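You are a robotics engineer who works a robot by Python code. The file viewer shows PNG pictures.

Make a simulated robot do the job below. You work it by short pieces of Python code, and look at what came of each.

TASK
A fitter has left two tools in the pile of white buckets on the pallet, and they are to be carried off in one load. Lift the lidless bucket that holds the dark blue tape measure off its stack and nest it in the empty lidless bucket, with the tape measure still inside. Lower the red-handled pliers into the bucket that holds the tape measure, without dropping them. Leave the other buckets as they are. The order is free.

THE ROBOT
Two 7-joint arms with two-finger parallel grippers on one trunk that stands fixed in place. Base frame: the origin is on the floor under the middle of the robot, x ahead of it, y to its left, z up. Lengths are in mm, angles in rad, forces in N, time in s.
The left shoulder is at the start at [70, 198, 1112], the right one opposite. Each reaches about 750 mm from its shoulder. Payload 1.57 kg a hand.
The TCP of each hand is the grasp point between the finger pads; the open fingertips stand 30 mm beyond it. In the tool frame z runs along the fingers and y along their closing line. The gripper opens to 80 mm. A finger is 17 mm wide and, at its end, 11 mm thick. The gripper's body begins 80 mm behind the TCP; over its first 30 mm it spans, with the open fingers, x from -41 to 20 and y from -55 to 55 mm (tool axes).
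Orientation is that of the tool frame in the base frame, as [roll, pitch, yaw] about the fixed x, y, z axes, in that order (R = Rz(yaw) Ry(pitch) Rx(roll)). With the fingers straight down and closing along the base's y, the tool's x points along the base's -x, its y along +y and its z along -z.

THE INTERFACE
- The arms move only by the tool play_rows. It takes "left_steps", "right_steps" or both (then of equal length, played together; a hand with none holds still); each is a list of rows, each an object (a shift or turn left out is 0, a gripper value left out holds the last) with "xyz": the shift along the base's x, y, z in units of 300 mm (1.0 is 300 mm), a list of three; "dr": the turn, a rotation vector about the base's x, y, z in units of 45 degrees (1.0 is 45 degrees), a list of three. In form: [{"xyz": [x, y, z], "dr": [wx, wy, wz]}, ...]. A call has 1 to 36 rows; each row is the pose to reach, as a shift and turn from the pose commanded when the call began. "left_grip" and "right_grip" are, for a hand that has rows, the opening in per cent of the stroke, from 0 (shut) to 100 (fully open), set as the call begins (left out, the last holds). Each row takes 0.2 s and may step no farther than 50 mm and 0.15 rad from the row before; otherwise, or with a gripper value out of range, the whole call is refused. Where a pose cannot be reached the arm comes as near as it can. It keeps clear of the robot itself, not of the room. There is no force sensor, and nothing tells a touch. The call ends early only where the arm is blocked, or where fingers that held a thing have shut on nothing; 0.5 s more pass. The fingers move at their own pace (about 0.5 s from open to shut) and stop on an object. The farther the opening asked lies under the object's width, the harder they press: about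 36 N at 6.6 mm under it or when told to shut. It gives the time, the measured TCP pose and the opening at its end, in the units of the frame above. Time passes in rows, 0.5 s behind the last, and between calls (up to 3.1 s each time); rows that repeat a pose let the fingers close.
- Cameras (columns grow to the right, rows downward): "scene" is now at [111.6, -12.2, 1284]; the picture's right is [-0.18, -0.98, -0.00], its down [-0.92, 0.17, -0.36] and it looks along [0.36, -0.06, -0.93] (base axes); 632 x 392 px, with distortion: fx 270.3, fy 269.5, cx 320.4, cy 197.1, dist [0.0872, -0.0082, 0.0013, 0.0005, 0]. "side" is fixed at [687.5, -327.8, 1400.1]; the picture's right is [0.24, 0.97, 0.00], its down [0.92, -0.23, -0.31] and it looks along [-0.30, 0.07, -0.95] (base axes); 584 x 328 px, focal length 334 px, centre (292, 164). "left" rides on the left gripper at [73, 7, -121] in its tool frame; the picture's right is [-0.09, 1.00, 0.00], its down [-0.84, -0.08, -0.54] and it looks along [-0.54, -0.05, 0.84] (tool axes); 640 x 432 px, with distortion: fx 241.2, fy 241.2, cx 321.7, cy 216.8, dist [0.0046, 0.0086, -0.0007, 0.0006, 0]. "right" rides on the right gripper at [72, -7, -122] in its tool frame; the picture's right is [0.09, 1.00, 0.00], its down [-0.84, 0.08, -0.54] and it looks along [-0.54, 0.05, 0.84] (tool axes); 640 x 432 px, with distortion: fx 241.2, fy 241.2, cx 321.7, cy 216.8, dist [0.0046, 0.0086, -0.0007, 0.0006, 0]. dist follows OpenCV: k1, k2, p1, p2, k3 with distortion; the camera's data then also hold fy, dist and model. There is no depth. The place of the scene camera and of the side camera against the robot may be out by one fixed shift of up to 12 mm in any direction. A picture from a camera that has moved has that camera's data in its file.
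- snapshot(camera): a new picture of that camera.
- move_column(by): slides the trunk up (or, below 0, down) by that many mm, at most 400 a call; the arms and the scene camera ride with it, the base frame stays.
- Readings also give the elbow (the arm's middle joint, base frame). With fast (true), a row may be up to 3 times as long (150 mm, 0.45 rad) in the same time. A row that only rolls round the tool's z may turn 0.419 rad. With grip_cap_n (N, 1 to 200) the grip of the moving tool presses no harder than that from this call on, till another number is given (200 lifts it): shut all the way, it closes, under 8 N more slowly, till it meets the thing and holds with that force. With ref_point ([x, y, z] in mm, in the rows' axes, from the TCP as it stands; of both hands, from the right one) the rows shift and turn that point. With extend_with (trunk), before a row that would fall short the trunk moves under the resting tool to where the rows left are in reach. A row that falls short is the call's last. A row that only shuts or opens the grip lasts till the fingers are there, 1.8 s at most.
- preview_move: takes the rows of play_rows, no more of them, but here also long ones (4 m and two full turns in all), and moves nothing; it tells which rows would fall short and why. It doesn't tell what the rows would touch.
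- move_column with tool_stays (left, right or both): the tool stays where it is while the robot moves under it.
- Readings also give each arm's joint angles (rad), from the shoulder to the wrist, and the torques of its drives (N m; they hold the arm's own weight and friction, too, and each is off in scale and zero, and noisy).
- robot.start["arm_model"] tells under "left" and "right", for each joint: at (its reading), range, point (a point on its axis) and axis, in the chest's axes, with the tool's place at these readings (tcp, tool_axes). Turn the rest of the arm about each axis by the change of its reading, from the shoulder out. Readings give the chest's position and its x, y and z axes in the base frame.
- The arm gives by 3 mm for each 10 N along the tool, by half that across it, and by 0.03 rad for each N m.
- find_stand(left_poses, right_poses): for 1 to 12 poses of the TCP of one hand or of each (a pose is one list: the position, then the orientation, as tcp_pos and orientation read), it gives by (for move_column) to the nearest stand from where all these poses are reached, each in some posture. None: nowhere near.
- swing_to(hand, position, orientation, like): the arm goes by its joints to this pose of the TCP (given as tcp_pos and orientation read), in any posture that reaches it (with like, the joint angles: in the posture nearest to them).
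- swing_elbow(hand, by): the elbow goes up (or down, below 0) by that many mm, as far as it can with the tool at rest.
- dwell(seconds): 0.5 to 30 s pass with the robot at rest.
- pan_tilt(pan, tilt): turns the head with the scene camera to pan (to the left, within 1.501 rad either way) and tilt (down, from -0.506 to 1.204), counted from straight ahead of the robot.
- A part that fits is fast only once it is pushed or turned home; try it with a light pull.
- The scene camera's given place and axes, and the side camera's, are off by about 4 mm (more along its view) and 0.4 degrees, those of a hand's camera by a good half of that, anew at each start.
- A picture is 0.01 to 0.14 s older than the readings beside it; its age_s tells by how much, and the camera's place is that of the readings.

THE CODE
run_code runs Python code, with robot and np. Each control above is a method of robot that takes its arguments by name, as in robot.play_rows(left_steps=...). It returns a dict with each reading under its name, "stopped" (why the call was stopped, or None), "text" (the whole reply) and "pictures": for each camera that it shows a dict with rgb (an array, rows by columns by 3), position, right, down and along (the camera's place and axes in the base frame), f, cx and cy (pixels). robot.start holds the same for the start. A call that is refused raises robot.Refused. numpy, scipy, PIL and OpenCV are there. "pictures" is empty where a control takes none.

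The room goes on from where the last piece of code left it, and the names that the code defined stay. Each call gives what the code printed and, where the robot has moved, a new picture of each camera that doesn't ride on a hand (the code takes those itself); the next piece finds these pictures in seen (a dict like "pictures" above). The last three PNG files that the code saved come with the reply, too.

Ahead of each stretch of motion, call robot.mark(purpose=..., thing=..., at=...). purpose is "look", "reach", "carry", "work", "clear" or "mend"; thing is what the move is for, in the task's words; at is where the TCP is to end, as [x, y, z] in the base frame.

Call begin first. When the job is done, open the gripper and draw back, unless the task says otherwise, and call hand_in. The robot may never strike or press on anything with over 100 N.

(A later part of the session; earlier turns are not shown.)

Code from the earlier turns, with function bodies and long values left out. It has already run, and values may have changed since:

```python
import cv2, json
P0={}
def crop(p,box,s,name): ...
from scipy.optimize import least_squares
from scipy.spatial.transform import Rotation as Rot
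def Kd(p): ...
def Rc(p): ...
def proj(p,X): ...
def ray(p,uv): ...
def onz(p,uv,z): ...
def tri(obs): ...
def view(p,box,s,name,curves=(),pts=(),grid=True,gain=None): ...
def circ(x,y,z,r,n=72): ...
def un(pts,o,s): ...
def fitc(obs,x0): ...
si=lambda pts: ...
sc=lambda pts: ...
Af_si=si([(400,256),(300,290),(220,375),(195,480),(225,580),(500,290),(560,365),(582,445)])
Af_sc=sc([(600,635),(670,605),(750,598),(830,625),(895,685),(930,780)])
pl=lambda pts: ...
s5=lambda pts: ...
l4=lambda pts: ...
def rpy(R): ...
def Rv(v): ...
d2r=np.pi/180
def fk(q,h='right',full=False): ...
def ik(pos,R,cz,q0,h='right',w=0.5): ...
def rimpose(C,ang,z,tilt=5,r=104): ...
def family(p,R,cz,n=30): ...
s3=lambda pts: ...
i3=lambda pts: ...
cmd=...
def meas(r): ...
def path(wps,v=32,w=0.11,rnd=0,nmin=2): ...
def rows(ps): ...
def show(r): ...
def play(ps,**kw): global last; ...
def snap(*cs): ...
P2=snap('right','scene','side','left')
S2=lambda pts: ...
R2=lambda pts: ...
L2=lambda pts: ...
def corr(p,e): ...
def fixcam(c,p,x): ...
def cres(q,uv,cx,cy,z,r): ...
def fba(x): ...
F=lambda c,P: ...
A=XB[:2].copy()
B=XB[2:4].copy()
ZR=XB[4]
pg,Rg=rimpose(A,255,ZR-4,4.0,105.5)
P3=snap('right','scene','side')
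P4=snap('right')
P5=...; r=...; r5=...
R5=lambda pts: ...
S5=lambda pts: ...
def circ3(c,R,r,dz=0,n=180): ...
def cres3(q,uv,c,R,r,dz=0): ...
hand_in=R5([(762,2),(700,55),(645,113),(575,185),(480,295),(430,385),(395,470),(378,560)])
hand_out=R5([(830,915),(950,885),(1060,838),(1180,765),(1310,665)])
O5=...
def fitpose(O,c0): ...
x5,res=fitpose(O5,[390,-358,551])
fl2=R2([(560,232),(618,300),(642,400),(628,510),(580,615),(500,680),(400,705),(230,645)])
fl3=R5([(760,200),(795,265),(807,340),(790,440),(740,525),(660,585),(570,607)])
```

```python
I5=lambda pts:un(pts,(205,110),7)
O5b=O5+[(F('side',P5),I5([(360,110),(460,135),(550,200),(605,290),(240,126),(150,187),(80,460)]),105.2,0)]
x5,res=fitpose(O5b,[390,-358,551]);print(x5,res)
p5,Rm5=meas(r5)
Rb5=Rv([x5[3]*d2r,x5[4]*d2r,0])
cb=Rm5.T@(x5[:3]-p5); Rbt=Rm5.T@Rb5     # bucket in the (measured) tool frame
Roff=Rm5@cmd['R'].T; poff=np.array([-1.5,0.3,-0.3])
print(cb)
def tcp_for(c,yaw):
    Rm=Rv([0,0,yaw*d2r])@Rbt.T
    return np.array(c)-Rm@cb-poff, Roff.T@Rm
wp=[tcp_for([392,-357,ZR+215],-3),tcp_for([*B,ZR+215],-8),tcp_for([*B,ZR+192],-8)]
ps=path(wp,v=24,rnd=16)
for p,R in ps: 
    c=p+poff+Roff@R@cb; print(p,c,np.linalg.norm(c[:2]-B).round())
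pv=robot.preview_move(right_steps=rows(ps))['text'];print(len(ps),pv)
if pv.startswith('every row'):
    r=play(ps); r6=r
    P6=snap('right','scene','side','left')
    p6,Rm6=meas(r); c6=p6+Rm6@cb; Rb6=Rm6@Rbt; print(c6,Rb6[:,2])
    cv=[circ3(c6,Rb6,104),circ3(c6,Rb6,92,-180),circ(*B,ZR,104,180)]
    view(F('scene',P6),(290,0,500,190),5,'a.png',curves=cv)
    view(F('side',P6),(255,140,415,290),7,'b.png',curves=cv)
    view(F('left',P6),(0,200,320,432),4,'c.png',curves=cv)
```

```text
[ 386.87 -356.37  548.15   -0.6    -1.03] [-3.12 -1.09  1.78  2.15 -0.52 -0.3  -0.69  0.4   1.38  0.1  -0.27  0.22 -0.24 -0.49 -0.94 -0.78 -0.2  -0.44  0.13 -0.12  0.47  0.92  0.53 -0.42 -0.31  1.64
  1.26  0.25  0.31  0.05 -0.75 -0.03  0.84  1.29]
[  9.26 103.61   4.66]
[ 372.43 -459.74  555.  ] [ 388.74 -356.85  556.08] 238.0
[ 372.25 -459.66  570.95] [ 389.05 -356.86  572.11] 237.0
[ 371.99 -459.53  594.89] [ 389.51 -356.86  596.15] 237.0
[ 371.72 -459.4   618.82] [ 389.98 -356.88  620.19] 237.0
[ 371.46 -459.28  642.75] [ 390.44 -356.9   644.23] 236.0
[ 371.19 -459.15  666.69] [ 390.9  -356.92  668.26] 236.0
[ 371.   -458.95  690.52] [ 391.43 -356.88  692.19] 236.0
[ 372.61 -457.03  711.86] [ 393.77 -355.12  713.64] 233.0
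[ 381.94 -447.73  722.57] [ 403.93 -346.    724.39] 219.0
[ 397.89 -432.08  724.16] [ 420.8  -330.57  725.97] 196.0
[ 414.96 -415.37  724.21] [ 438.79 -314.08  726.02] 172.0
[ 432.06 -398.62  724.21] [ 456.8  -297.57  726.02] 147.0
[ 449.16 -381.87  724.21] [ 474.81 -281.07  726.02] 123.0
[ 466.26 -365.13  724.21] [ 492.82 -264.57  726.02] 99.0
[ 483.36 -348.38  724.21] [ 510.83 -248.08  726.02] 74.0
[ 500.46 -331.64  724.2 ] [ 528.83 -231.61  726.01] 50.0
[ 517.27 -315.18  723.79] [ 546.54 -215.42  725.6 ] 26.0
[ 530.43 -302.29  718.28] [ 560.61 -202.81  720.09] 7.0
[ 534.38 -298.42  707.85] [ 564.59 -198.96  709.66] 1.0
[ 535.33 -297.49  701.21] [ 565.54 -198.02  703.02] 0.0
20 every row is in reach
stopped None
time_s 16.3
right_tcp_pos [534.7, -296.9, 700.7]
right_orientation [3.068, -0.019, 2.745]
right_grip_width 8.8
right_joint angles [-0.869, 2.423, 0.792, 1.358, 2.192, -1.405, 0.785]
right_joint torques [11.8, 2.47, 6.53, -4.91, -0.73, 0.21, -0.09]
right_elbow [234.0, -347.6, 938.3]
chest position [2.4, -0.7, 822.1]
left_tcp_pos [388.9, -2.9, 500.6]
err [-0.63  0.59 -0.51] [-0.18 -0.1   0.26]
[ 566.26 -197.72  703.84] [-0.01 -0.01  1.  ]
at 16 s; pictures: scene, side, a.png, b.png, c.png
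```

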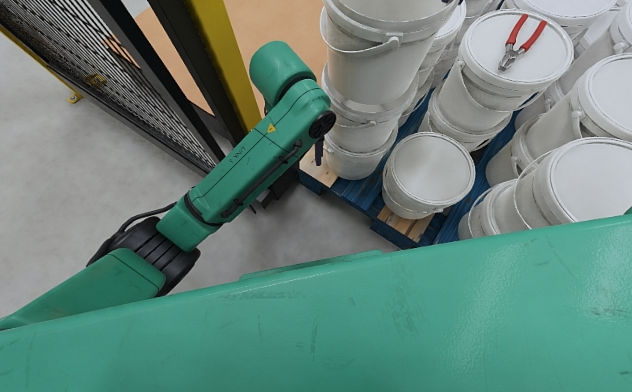

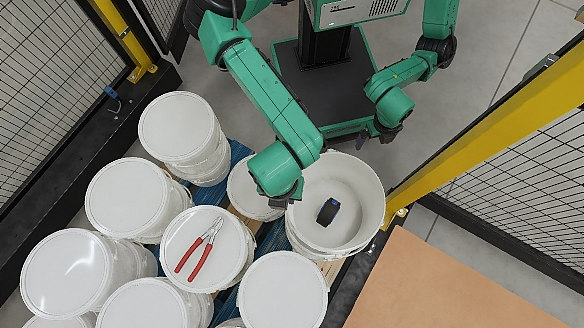

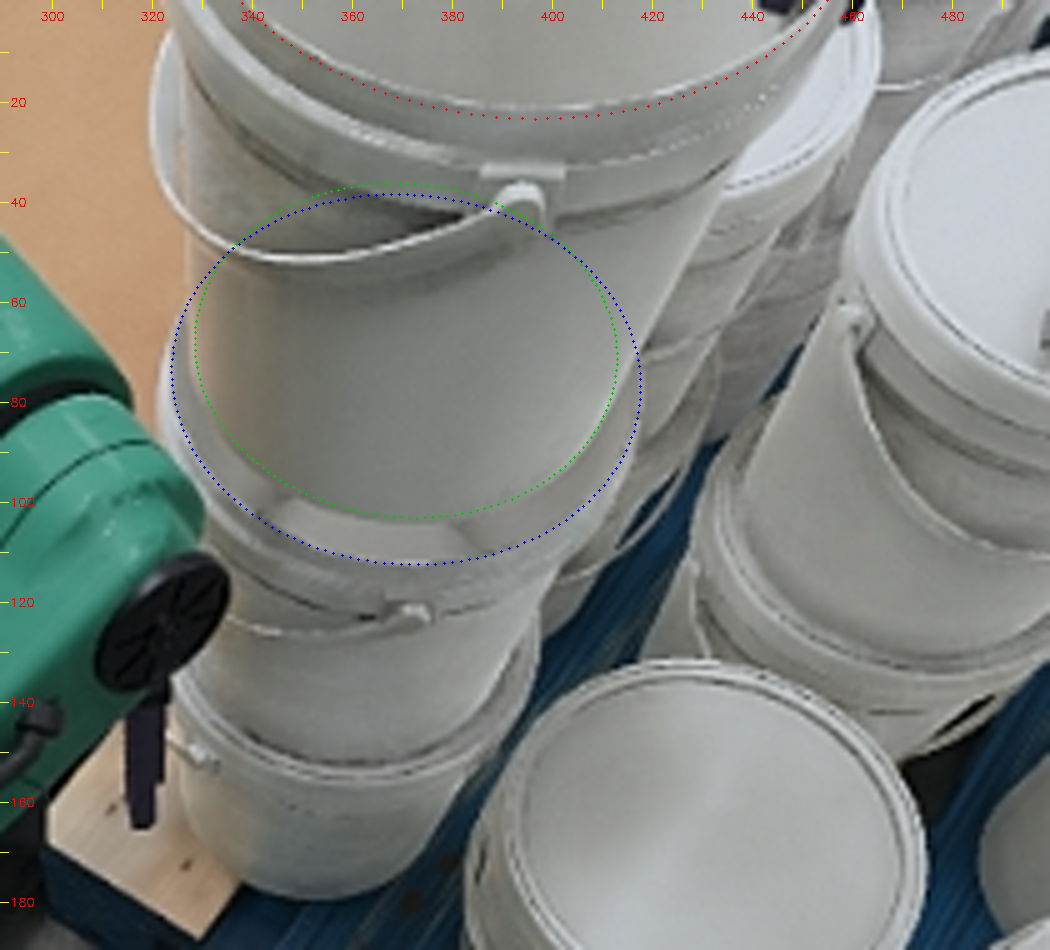

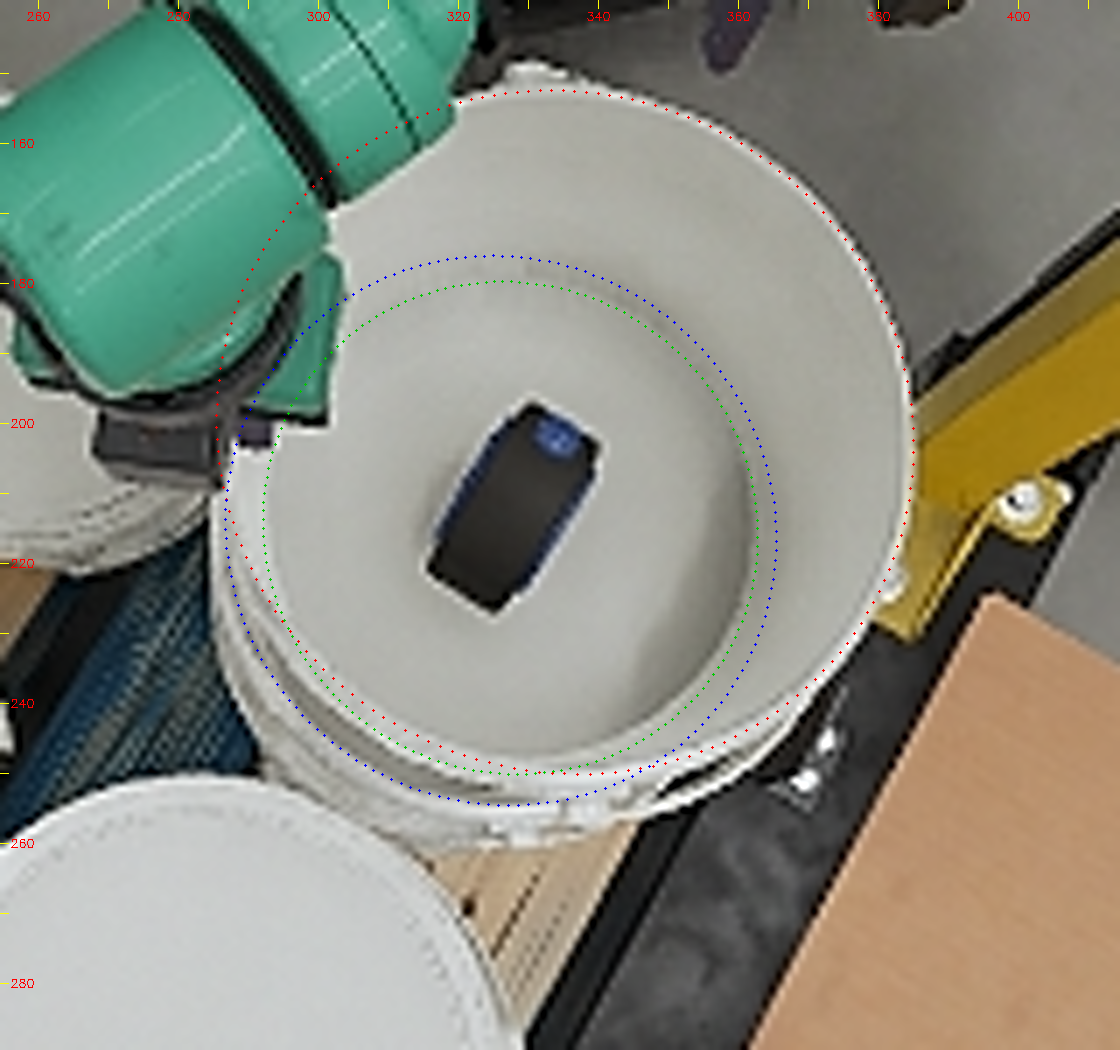

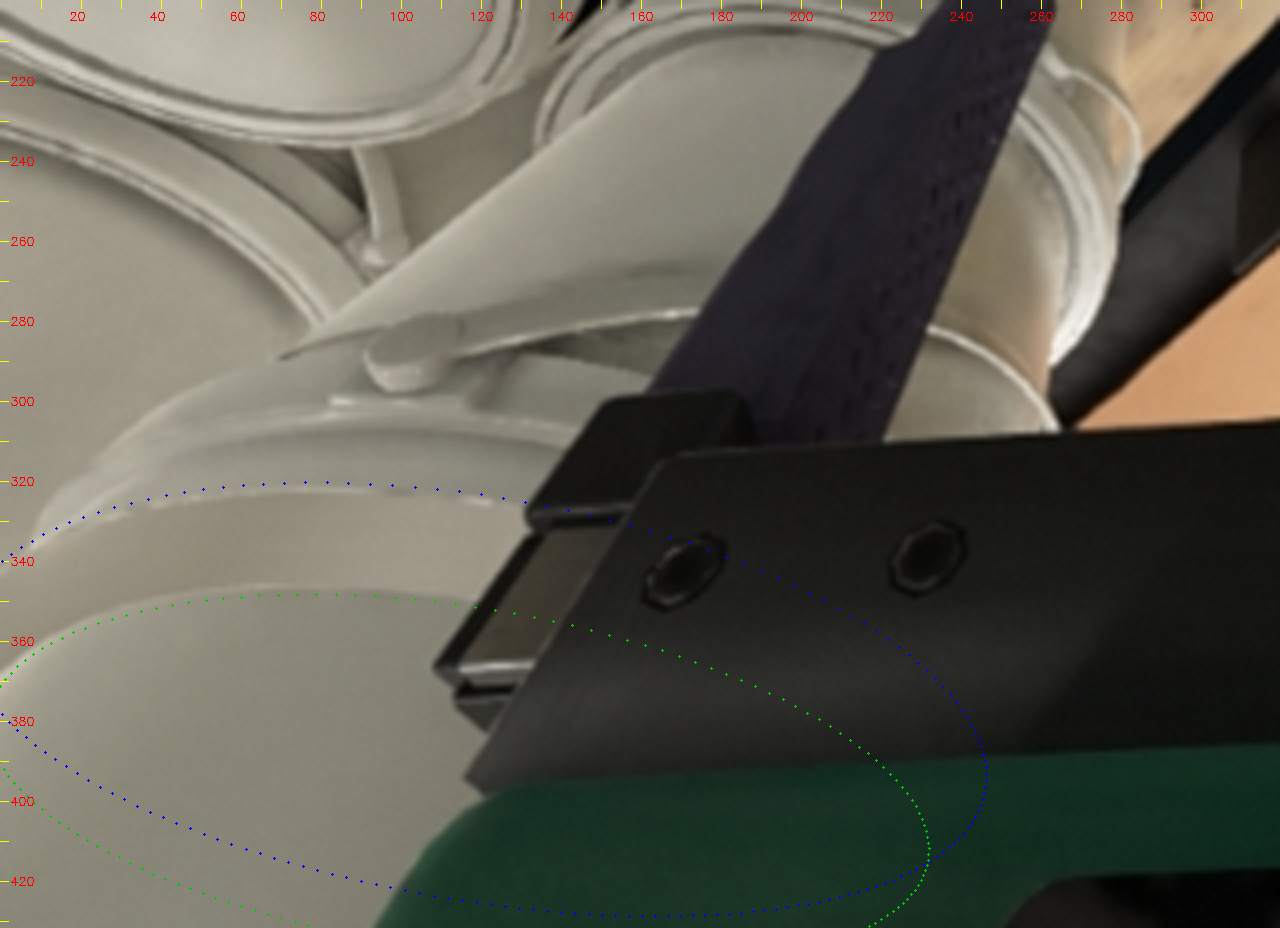

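```python
Roff=Rv(np.array([-0.15,0.05,0.22])*d2r); poff=np.array([-0.5,0.3,-0.4])
ps=path([tcp_for([*B,ZR+62],-8)],v=20)
pv=robot.preview_move(right_steps=rows(ps+[tcp_for([*B,ZR+25],-8)]))['text'];print(len(ps),pv)
def shift(Pa,Pb,box=(370,95,445,175)):
    x0,y0,x1,y1=box
    g=lambda P:cv2.cvtColor(P['right']['rgb'],cv2.COLOR_RGB2GRAY)[y0-15:y1+15,x0-15:x1+15].astype(float)
    out=[]
    for P in (Pa,Pb):
        m=g(P)<95; ys,xs=np.nonzero(m[:,12:]); out.append([xs.mean(),ys.mean()])
    return np.diff(out,axis=0)[0]
def look(r):
    P=snap('right','scene','side','left')
    p,Rm=meas(r); c=p+Rm@cb; Rb=Rm@Rbt; print('bucket',c,Rb[:,2]/d2r,'shift px',shift(P6,P))
    cv=[circ3(c,Rb,104),circ(*B,ZR,104,180)]
    view(F('scene',P),(300,0,470,190),5,'a.png',curves=cv)
    view(F('right',P),(200,0,560,300),3,'b.png',curves=cv)
    view(F('left',P),(0,200,320,432),4,'c.png',curves=cv)
    return P
if pv.startswith('every row'):
    r=play(ps); r7=r; P7=look(r)
```

```text
9 every row is in reach
stopped None
time_s 18.6
right_tcp_pos [534.9, -299.9, 570.6]
right_orientation [3.079, -0.026, 2.744]
right_grip_width 8.8
right_joint angles [-1.11, 2.428, 0.724, 1.403, 2.105, -1.11, 0.806]
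right_joint torques [11.98, 1.21, 5.55, -3.61, -0.63, 0.2, 0.03]
right_elbow [259.9, -350.9, 891.1]
chest position [2.4, -0.7, 822.1]
left_tcp_pos [388.8, -2.8, 500.7]
err [ 0.57 -2.41 -0.71] [-0.14  0.17  0.25]
bucket [ 566.56 -200.72  572.67] [ 0.12 -0.01 57.3 ] shift px [0.62 0.43]
at 19 s; pictures: scene, side, a.png, b.png, c.png
```

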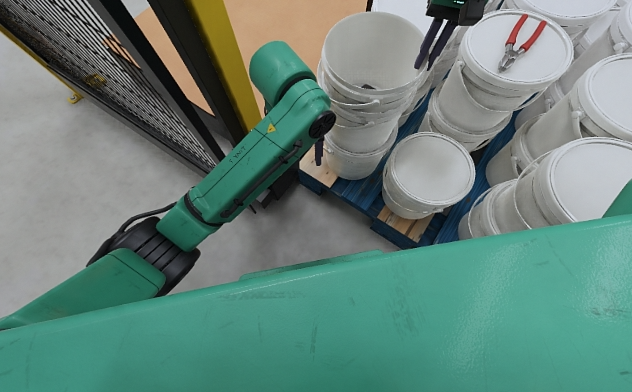

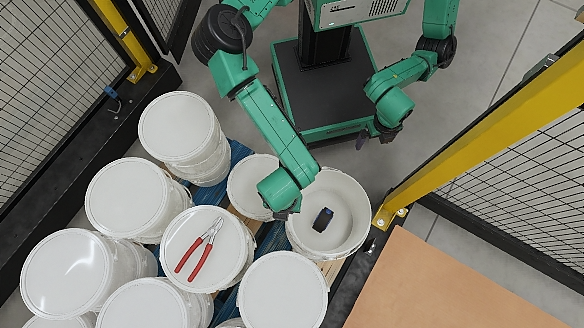

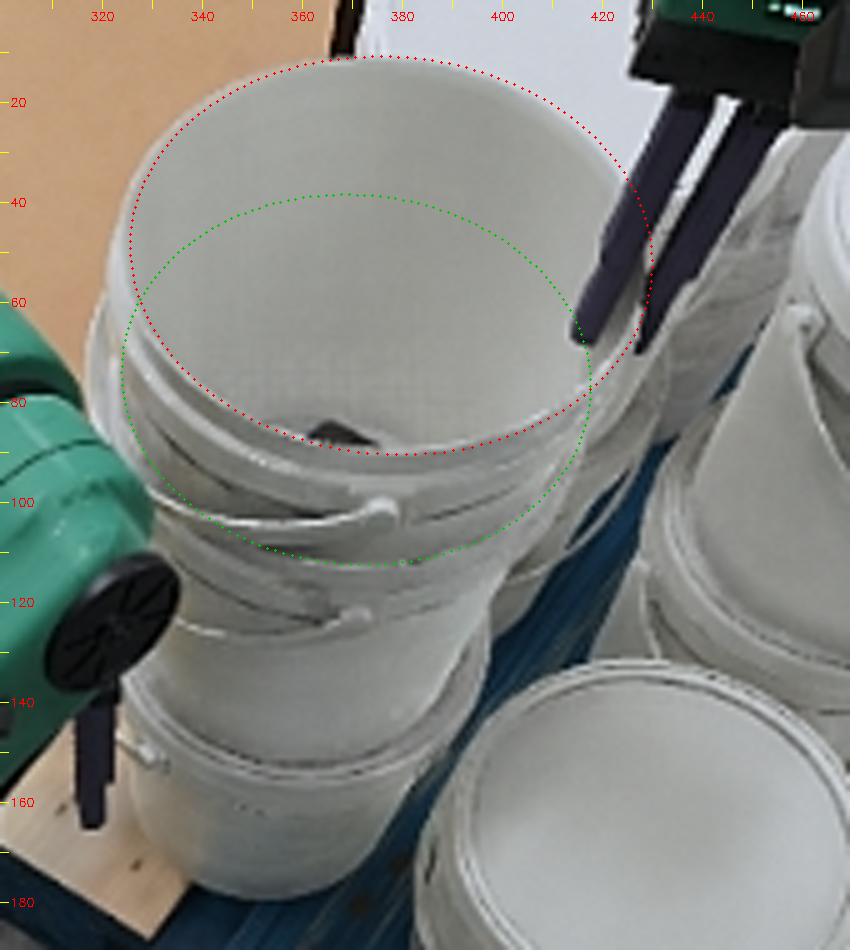

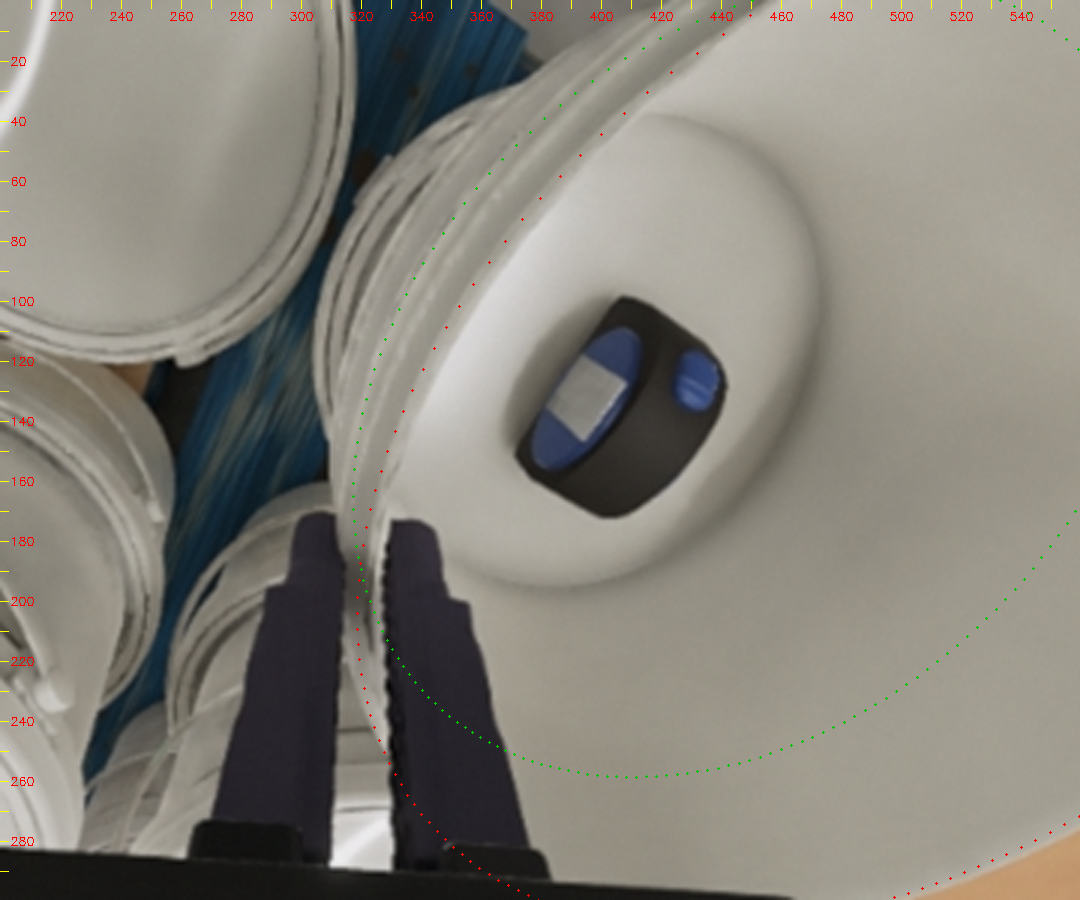

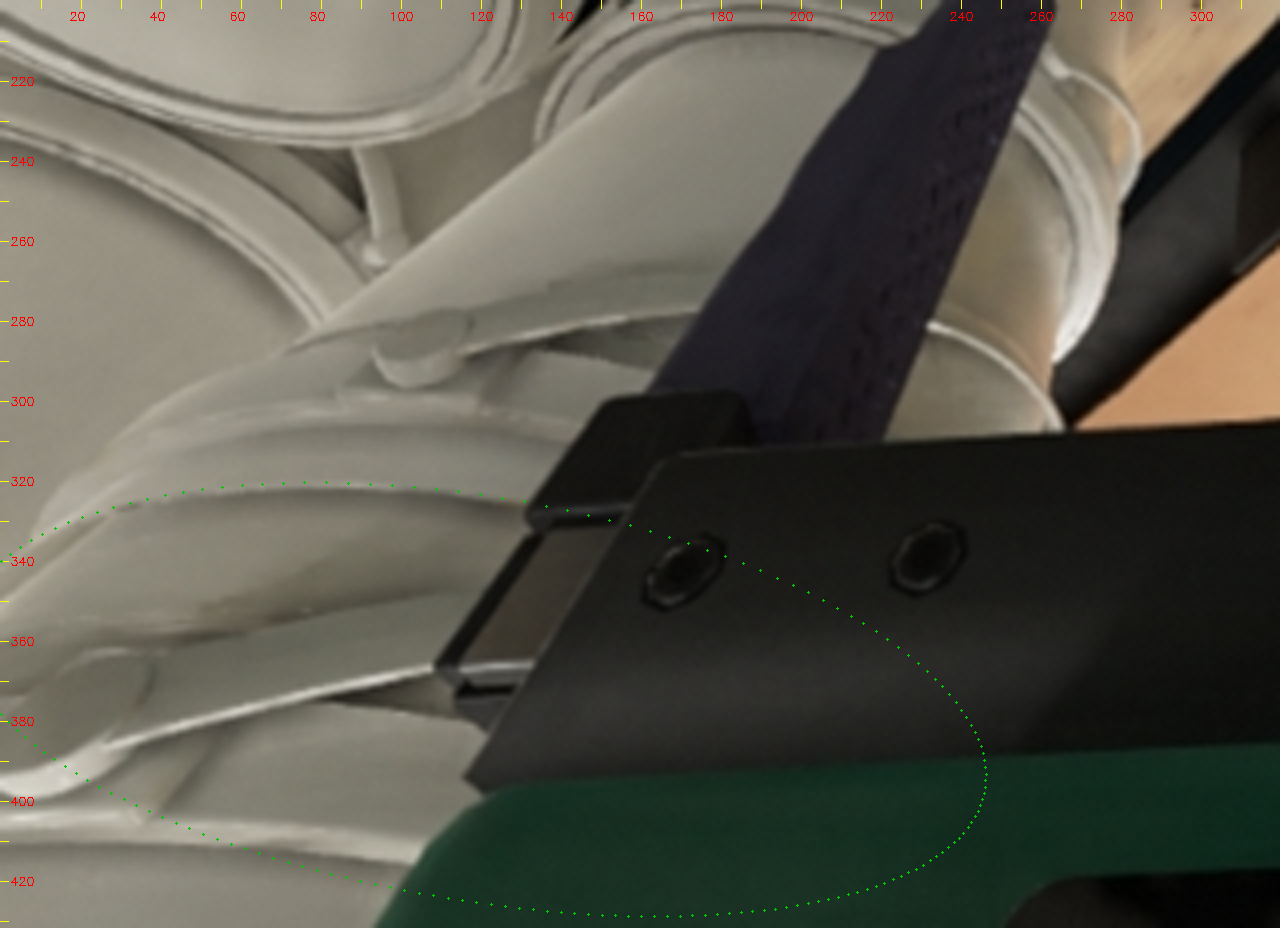

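```python
for gap in [50,41,35]:
    p,R=tcp_for([B[0],B[1]+0.7,ZR+gap],-8)
    r=play([((cmd['p']+p)/2,R),(p,R)])
    pm,Rm=meas(r); e=pm-cmd['p']; er=Rot.from_matrix(Rm@cmd['R'].T).as_rotvec()/d2r
    if r['stopped'] or e[2]>0.7 or np.linalg.norm(er-[-0.14,0.17,0.25])>0.7: break
print(gap); r8=r; P8=look(r)
```

```text
stopped None
time_s 19.5
right_tcp_pos [534.1, -296.8, 560.4]
right_orientation [3.078, -0.021, 2.741]
right_grip_width 8.8
right_joint angles [-1.131, 2.433, 0.717, 1.407, 2.096, -1.08, 0.815]
right_joint torques [10.85, 1.43, 6.1, -3.62, -0.01, -0.08, -0.13]
right_elbow [259.6, -348.1, 887.8]
chest position [2.3, -0.5, 822.1]
left_tcp_pos [388.8, -2.9, 500.6]
err [-0.23 -0.01  1.09] [-0.2  -0.12  0.08]
50
bucket [ 566.05 -197.71  562.53] [-0.17  0.05 57.3 ] shift px [0.85 0.66]
at 19 s; pictures: scene, side, a.png, b.png, c.png
```

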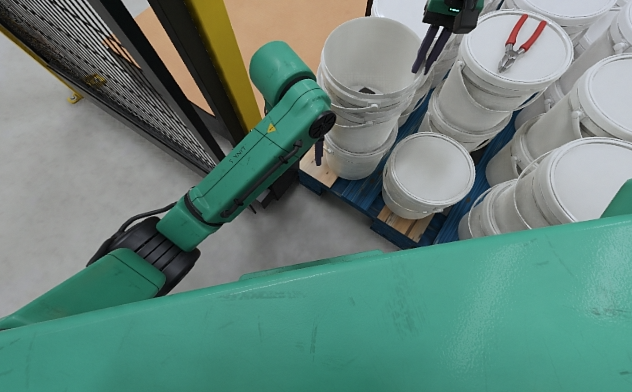

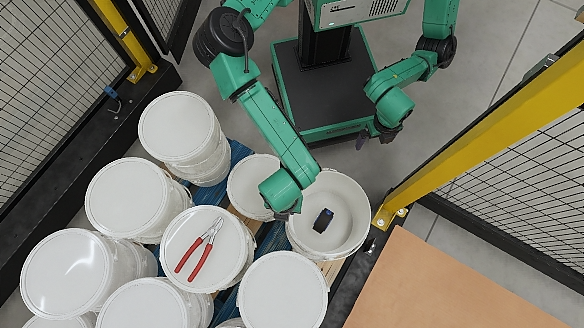

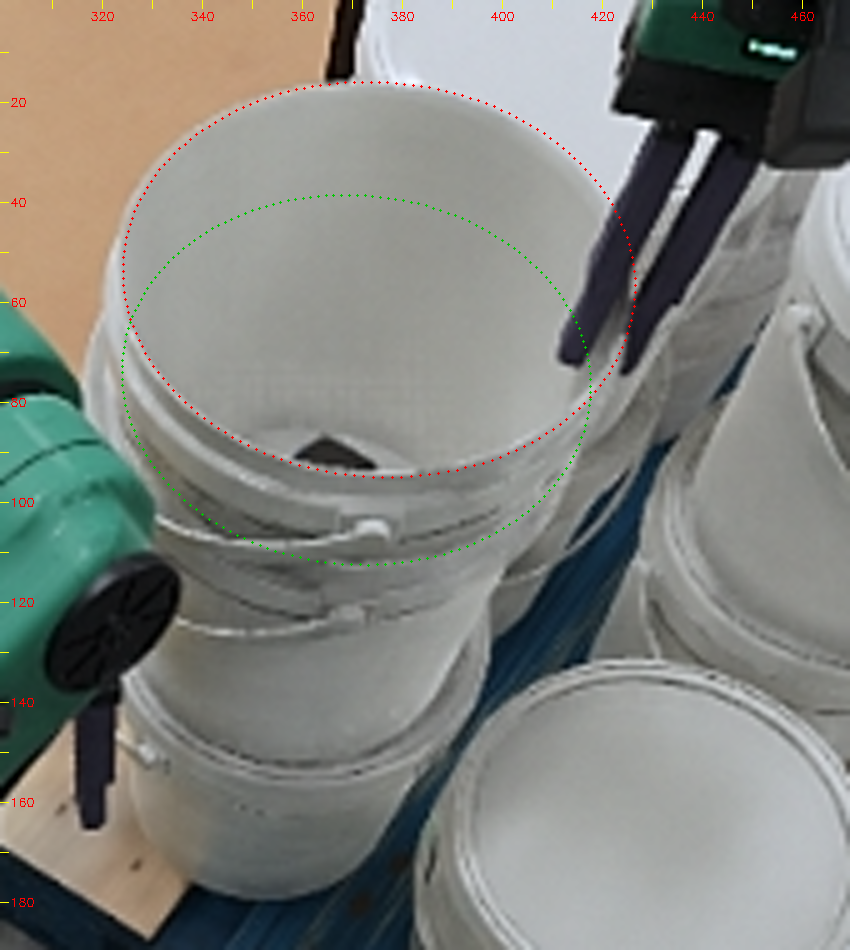

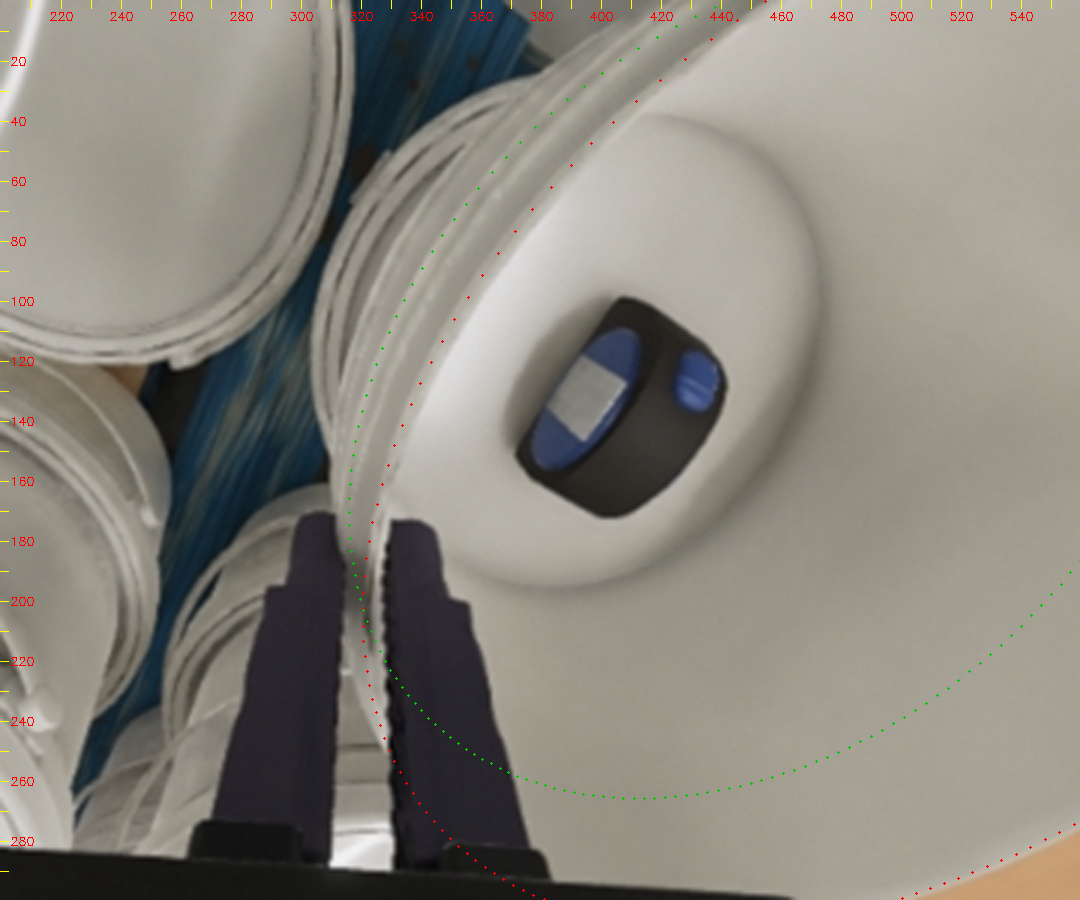

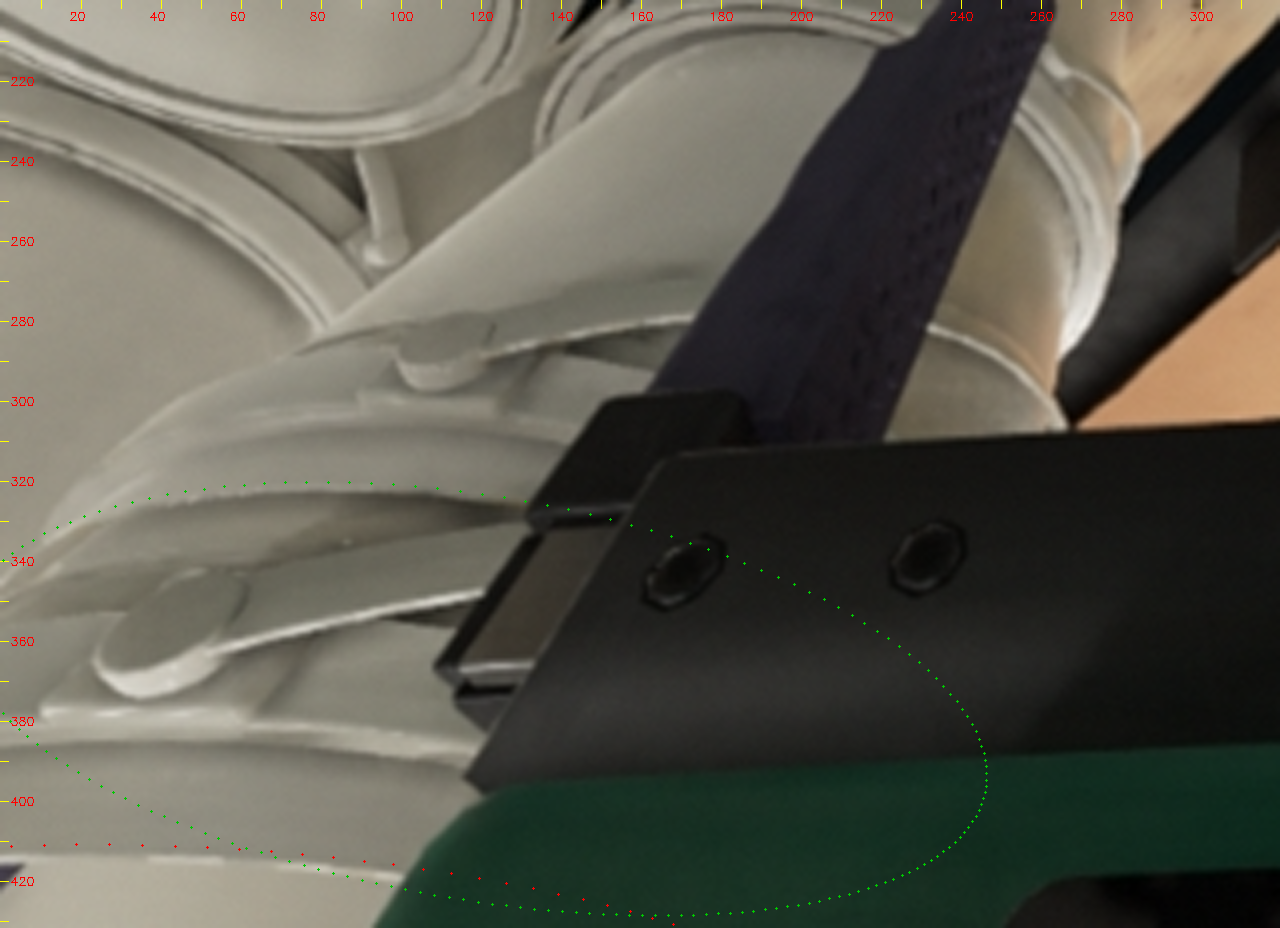

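```python
p,R=tcp_for([B[0],B[1]-1.2,ZR+43],-8)
r=play([(cmd['p']+(p-cmd['p'])*s,R) for s in (.45,.85,1)])
r9=r; P9=look(r)
```

```text
stopped None
time_s 20.3
right_tcp_pos [533.9, -298.9, 553.0]
right_orientation [3.073, -0.023, 2.744]
right_grip_width 8.8
right_joint angles [-1.148, 2.426, 0.717, 1.4, 2.096, -1.066, 0.803]
right_joint torques [10.37, 1.18, 5.44, -3.8, -0.28, -0.27, -0.01]
right_elbow [262.2, -348.6, 885.8]
chest position [2.2, -0.4, 822.1]
left_tcp_pos [388.7, -2.8, 500.7]
err [-0.43 -0.21  0.69] [ 0.11 -0.13  0.24]
bucket [ 565.56 -199.73  555.66] [-0.17 -0.26 57.29] shift px [0.91 0.64]
at 20 s; pictures: scene, side, a.png, b.png, c.png
```

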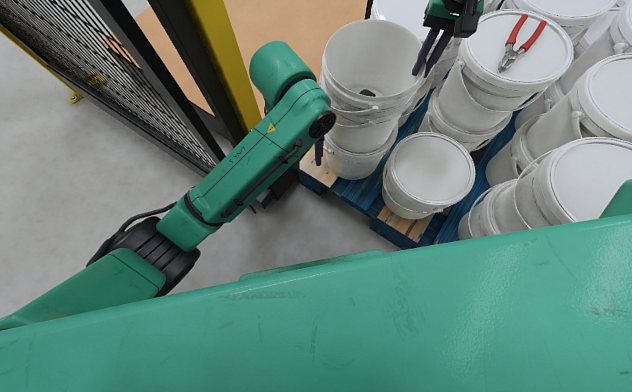

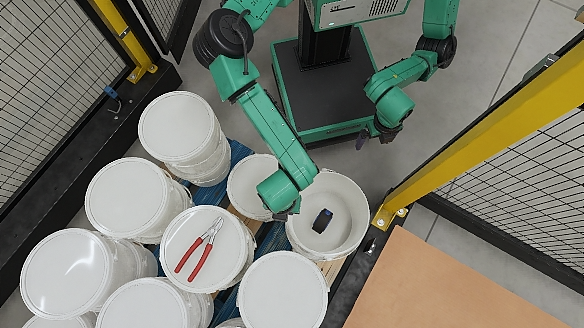

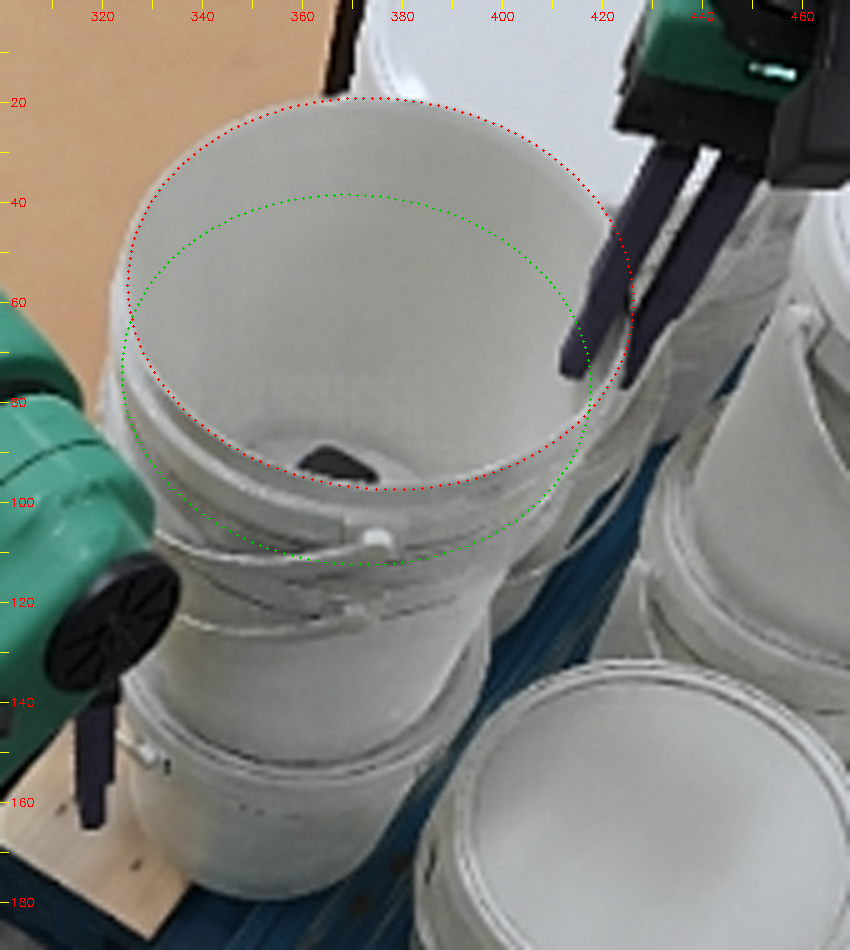

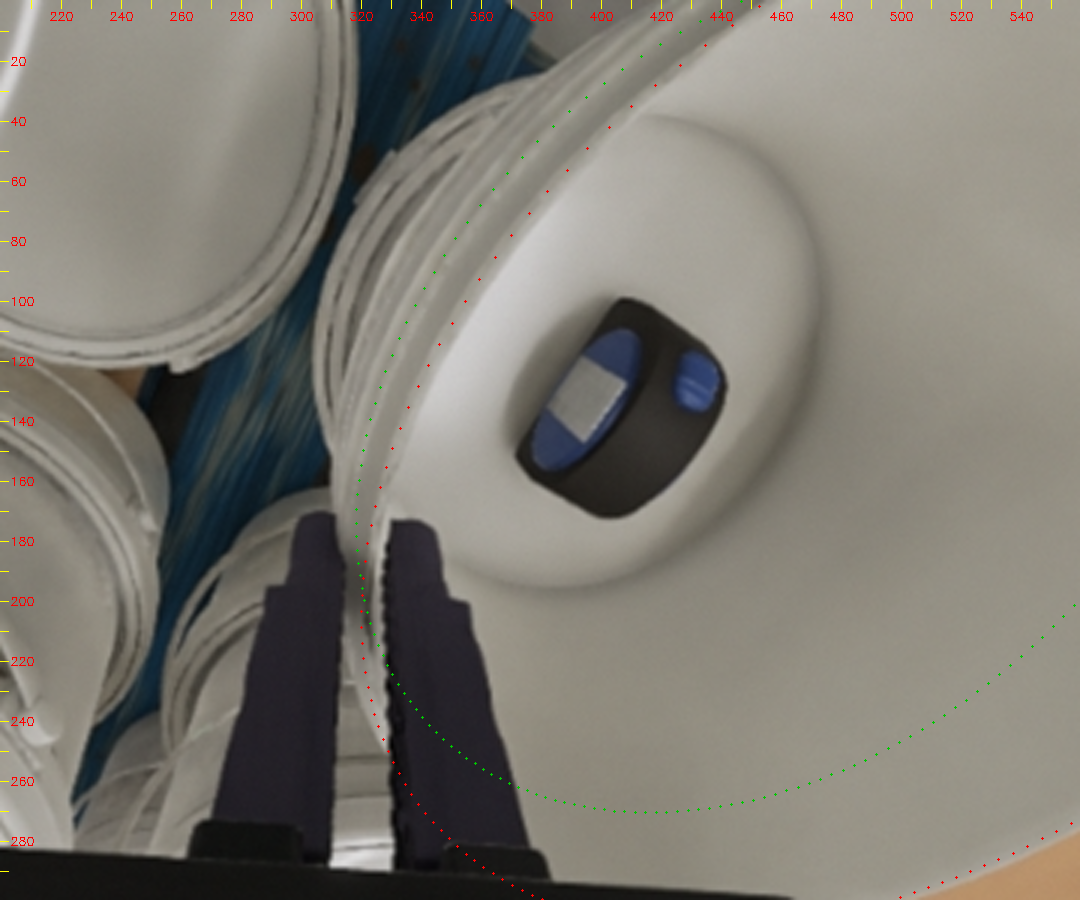

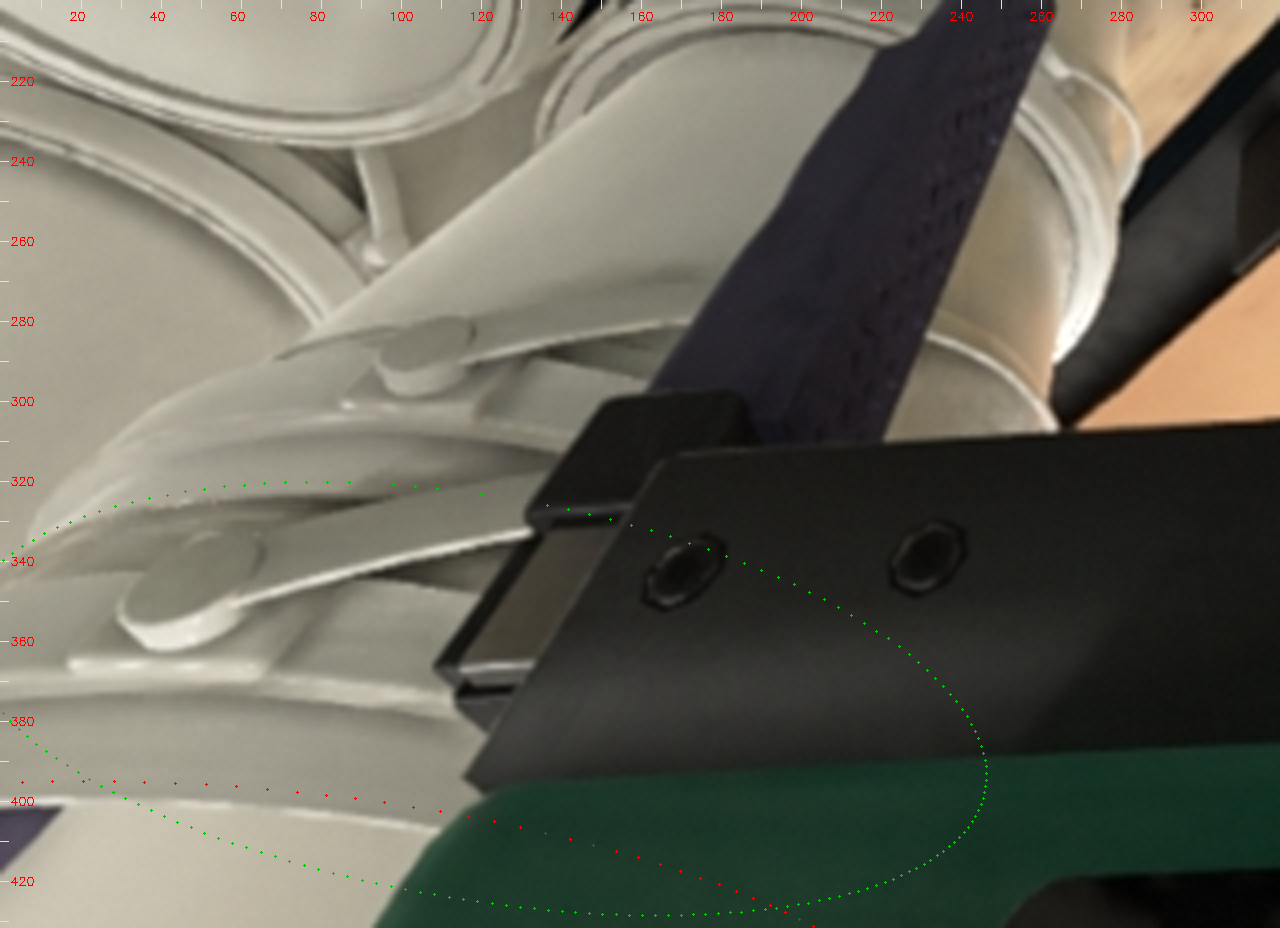

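```python
p,R=tcp_for([B[0]-0.7,B[1]-1.2,ZR+34],-8)
r=play([(cmd['p']+(p-cmd['p'])*s,R) for s in (.4,.8,1)])
r10=r; P10=look(r)
```

```text
stopped None
time_s 21.2
right_tcp_pos [534.6, -297.9, 552.7]
right_orientation [3.073, -0.02, 2.742]
right_grip_width 8.8
right_joint angles [-1.136, 2.459, 0.674, 1.382, 2.143, -1.044, 0.782]
right_joint torques [5.53, 0.77, 1.91, -0.99, 0.46, 0.28, -0.08]
right_elbow [267.0, -339.6, 889.2]
chest position [0.2, -0.1, 821.3]
left_tcp_pos [388.4, -2.0, 498.9]
err [0.97 0.79 9.39] [ 0.04 -0.28  0.13]
bucket [ 566.45 -198.79  555.33] [-0.33 -0.19 57.29] shift px [1.34 1.26]
at 21 s; pictures: scene, side, a.png, b.png, c.png
```

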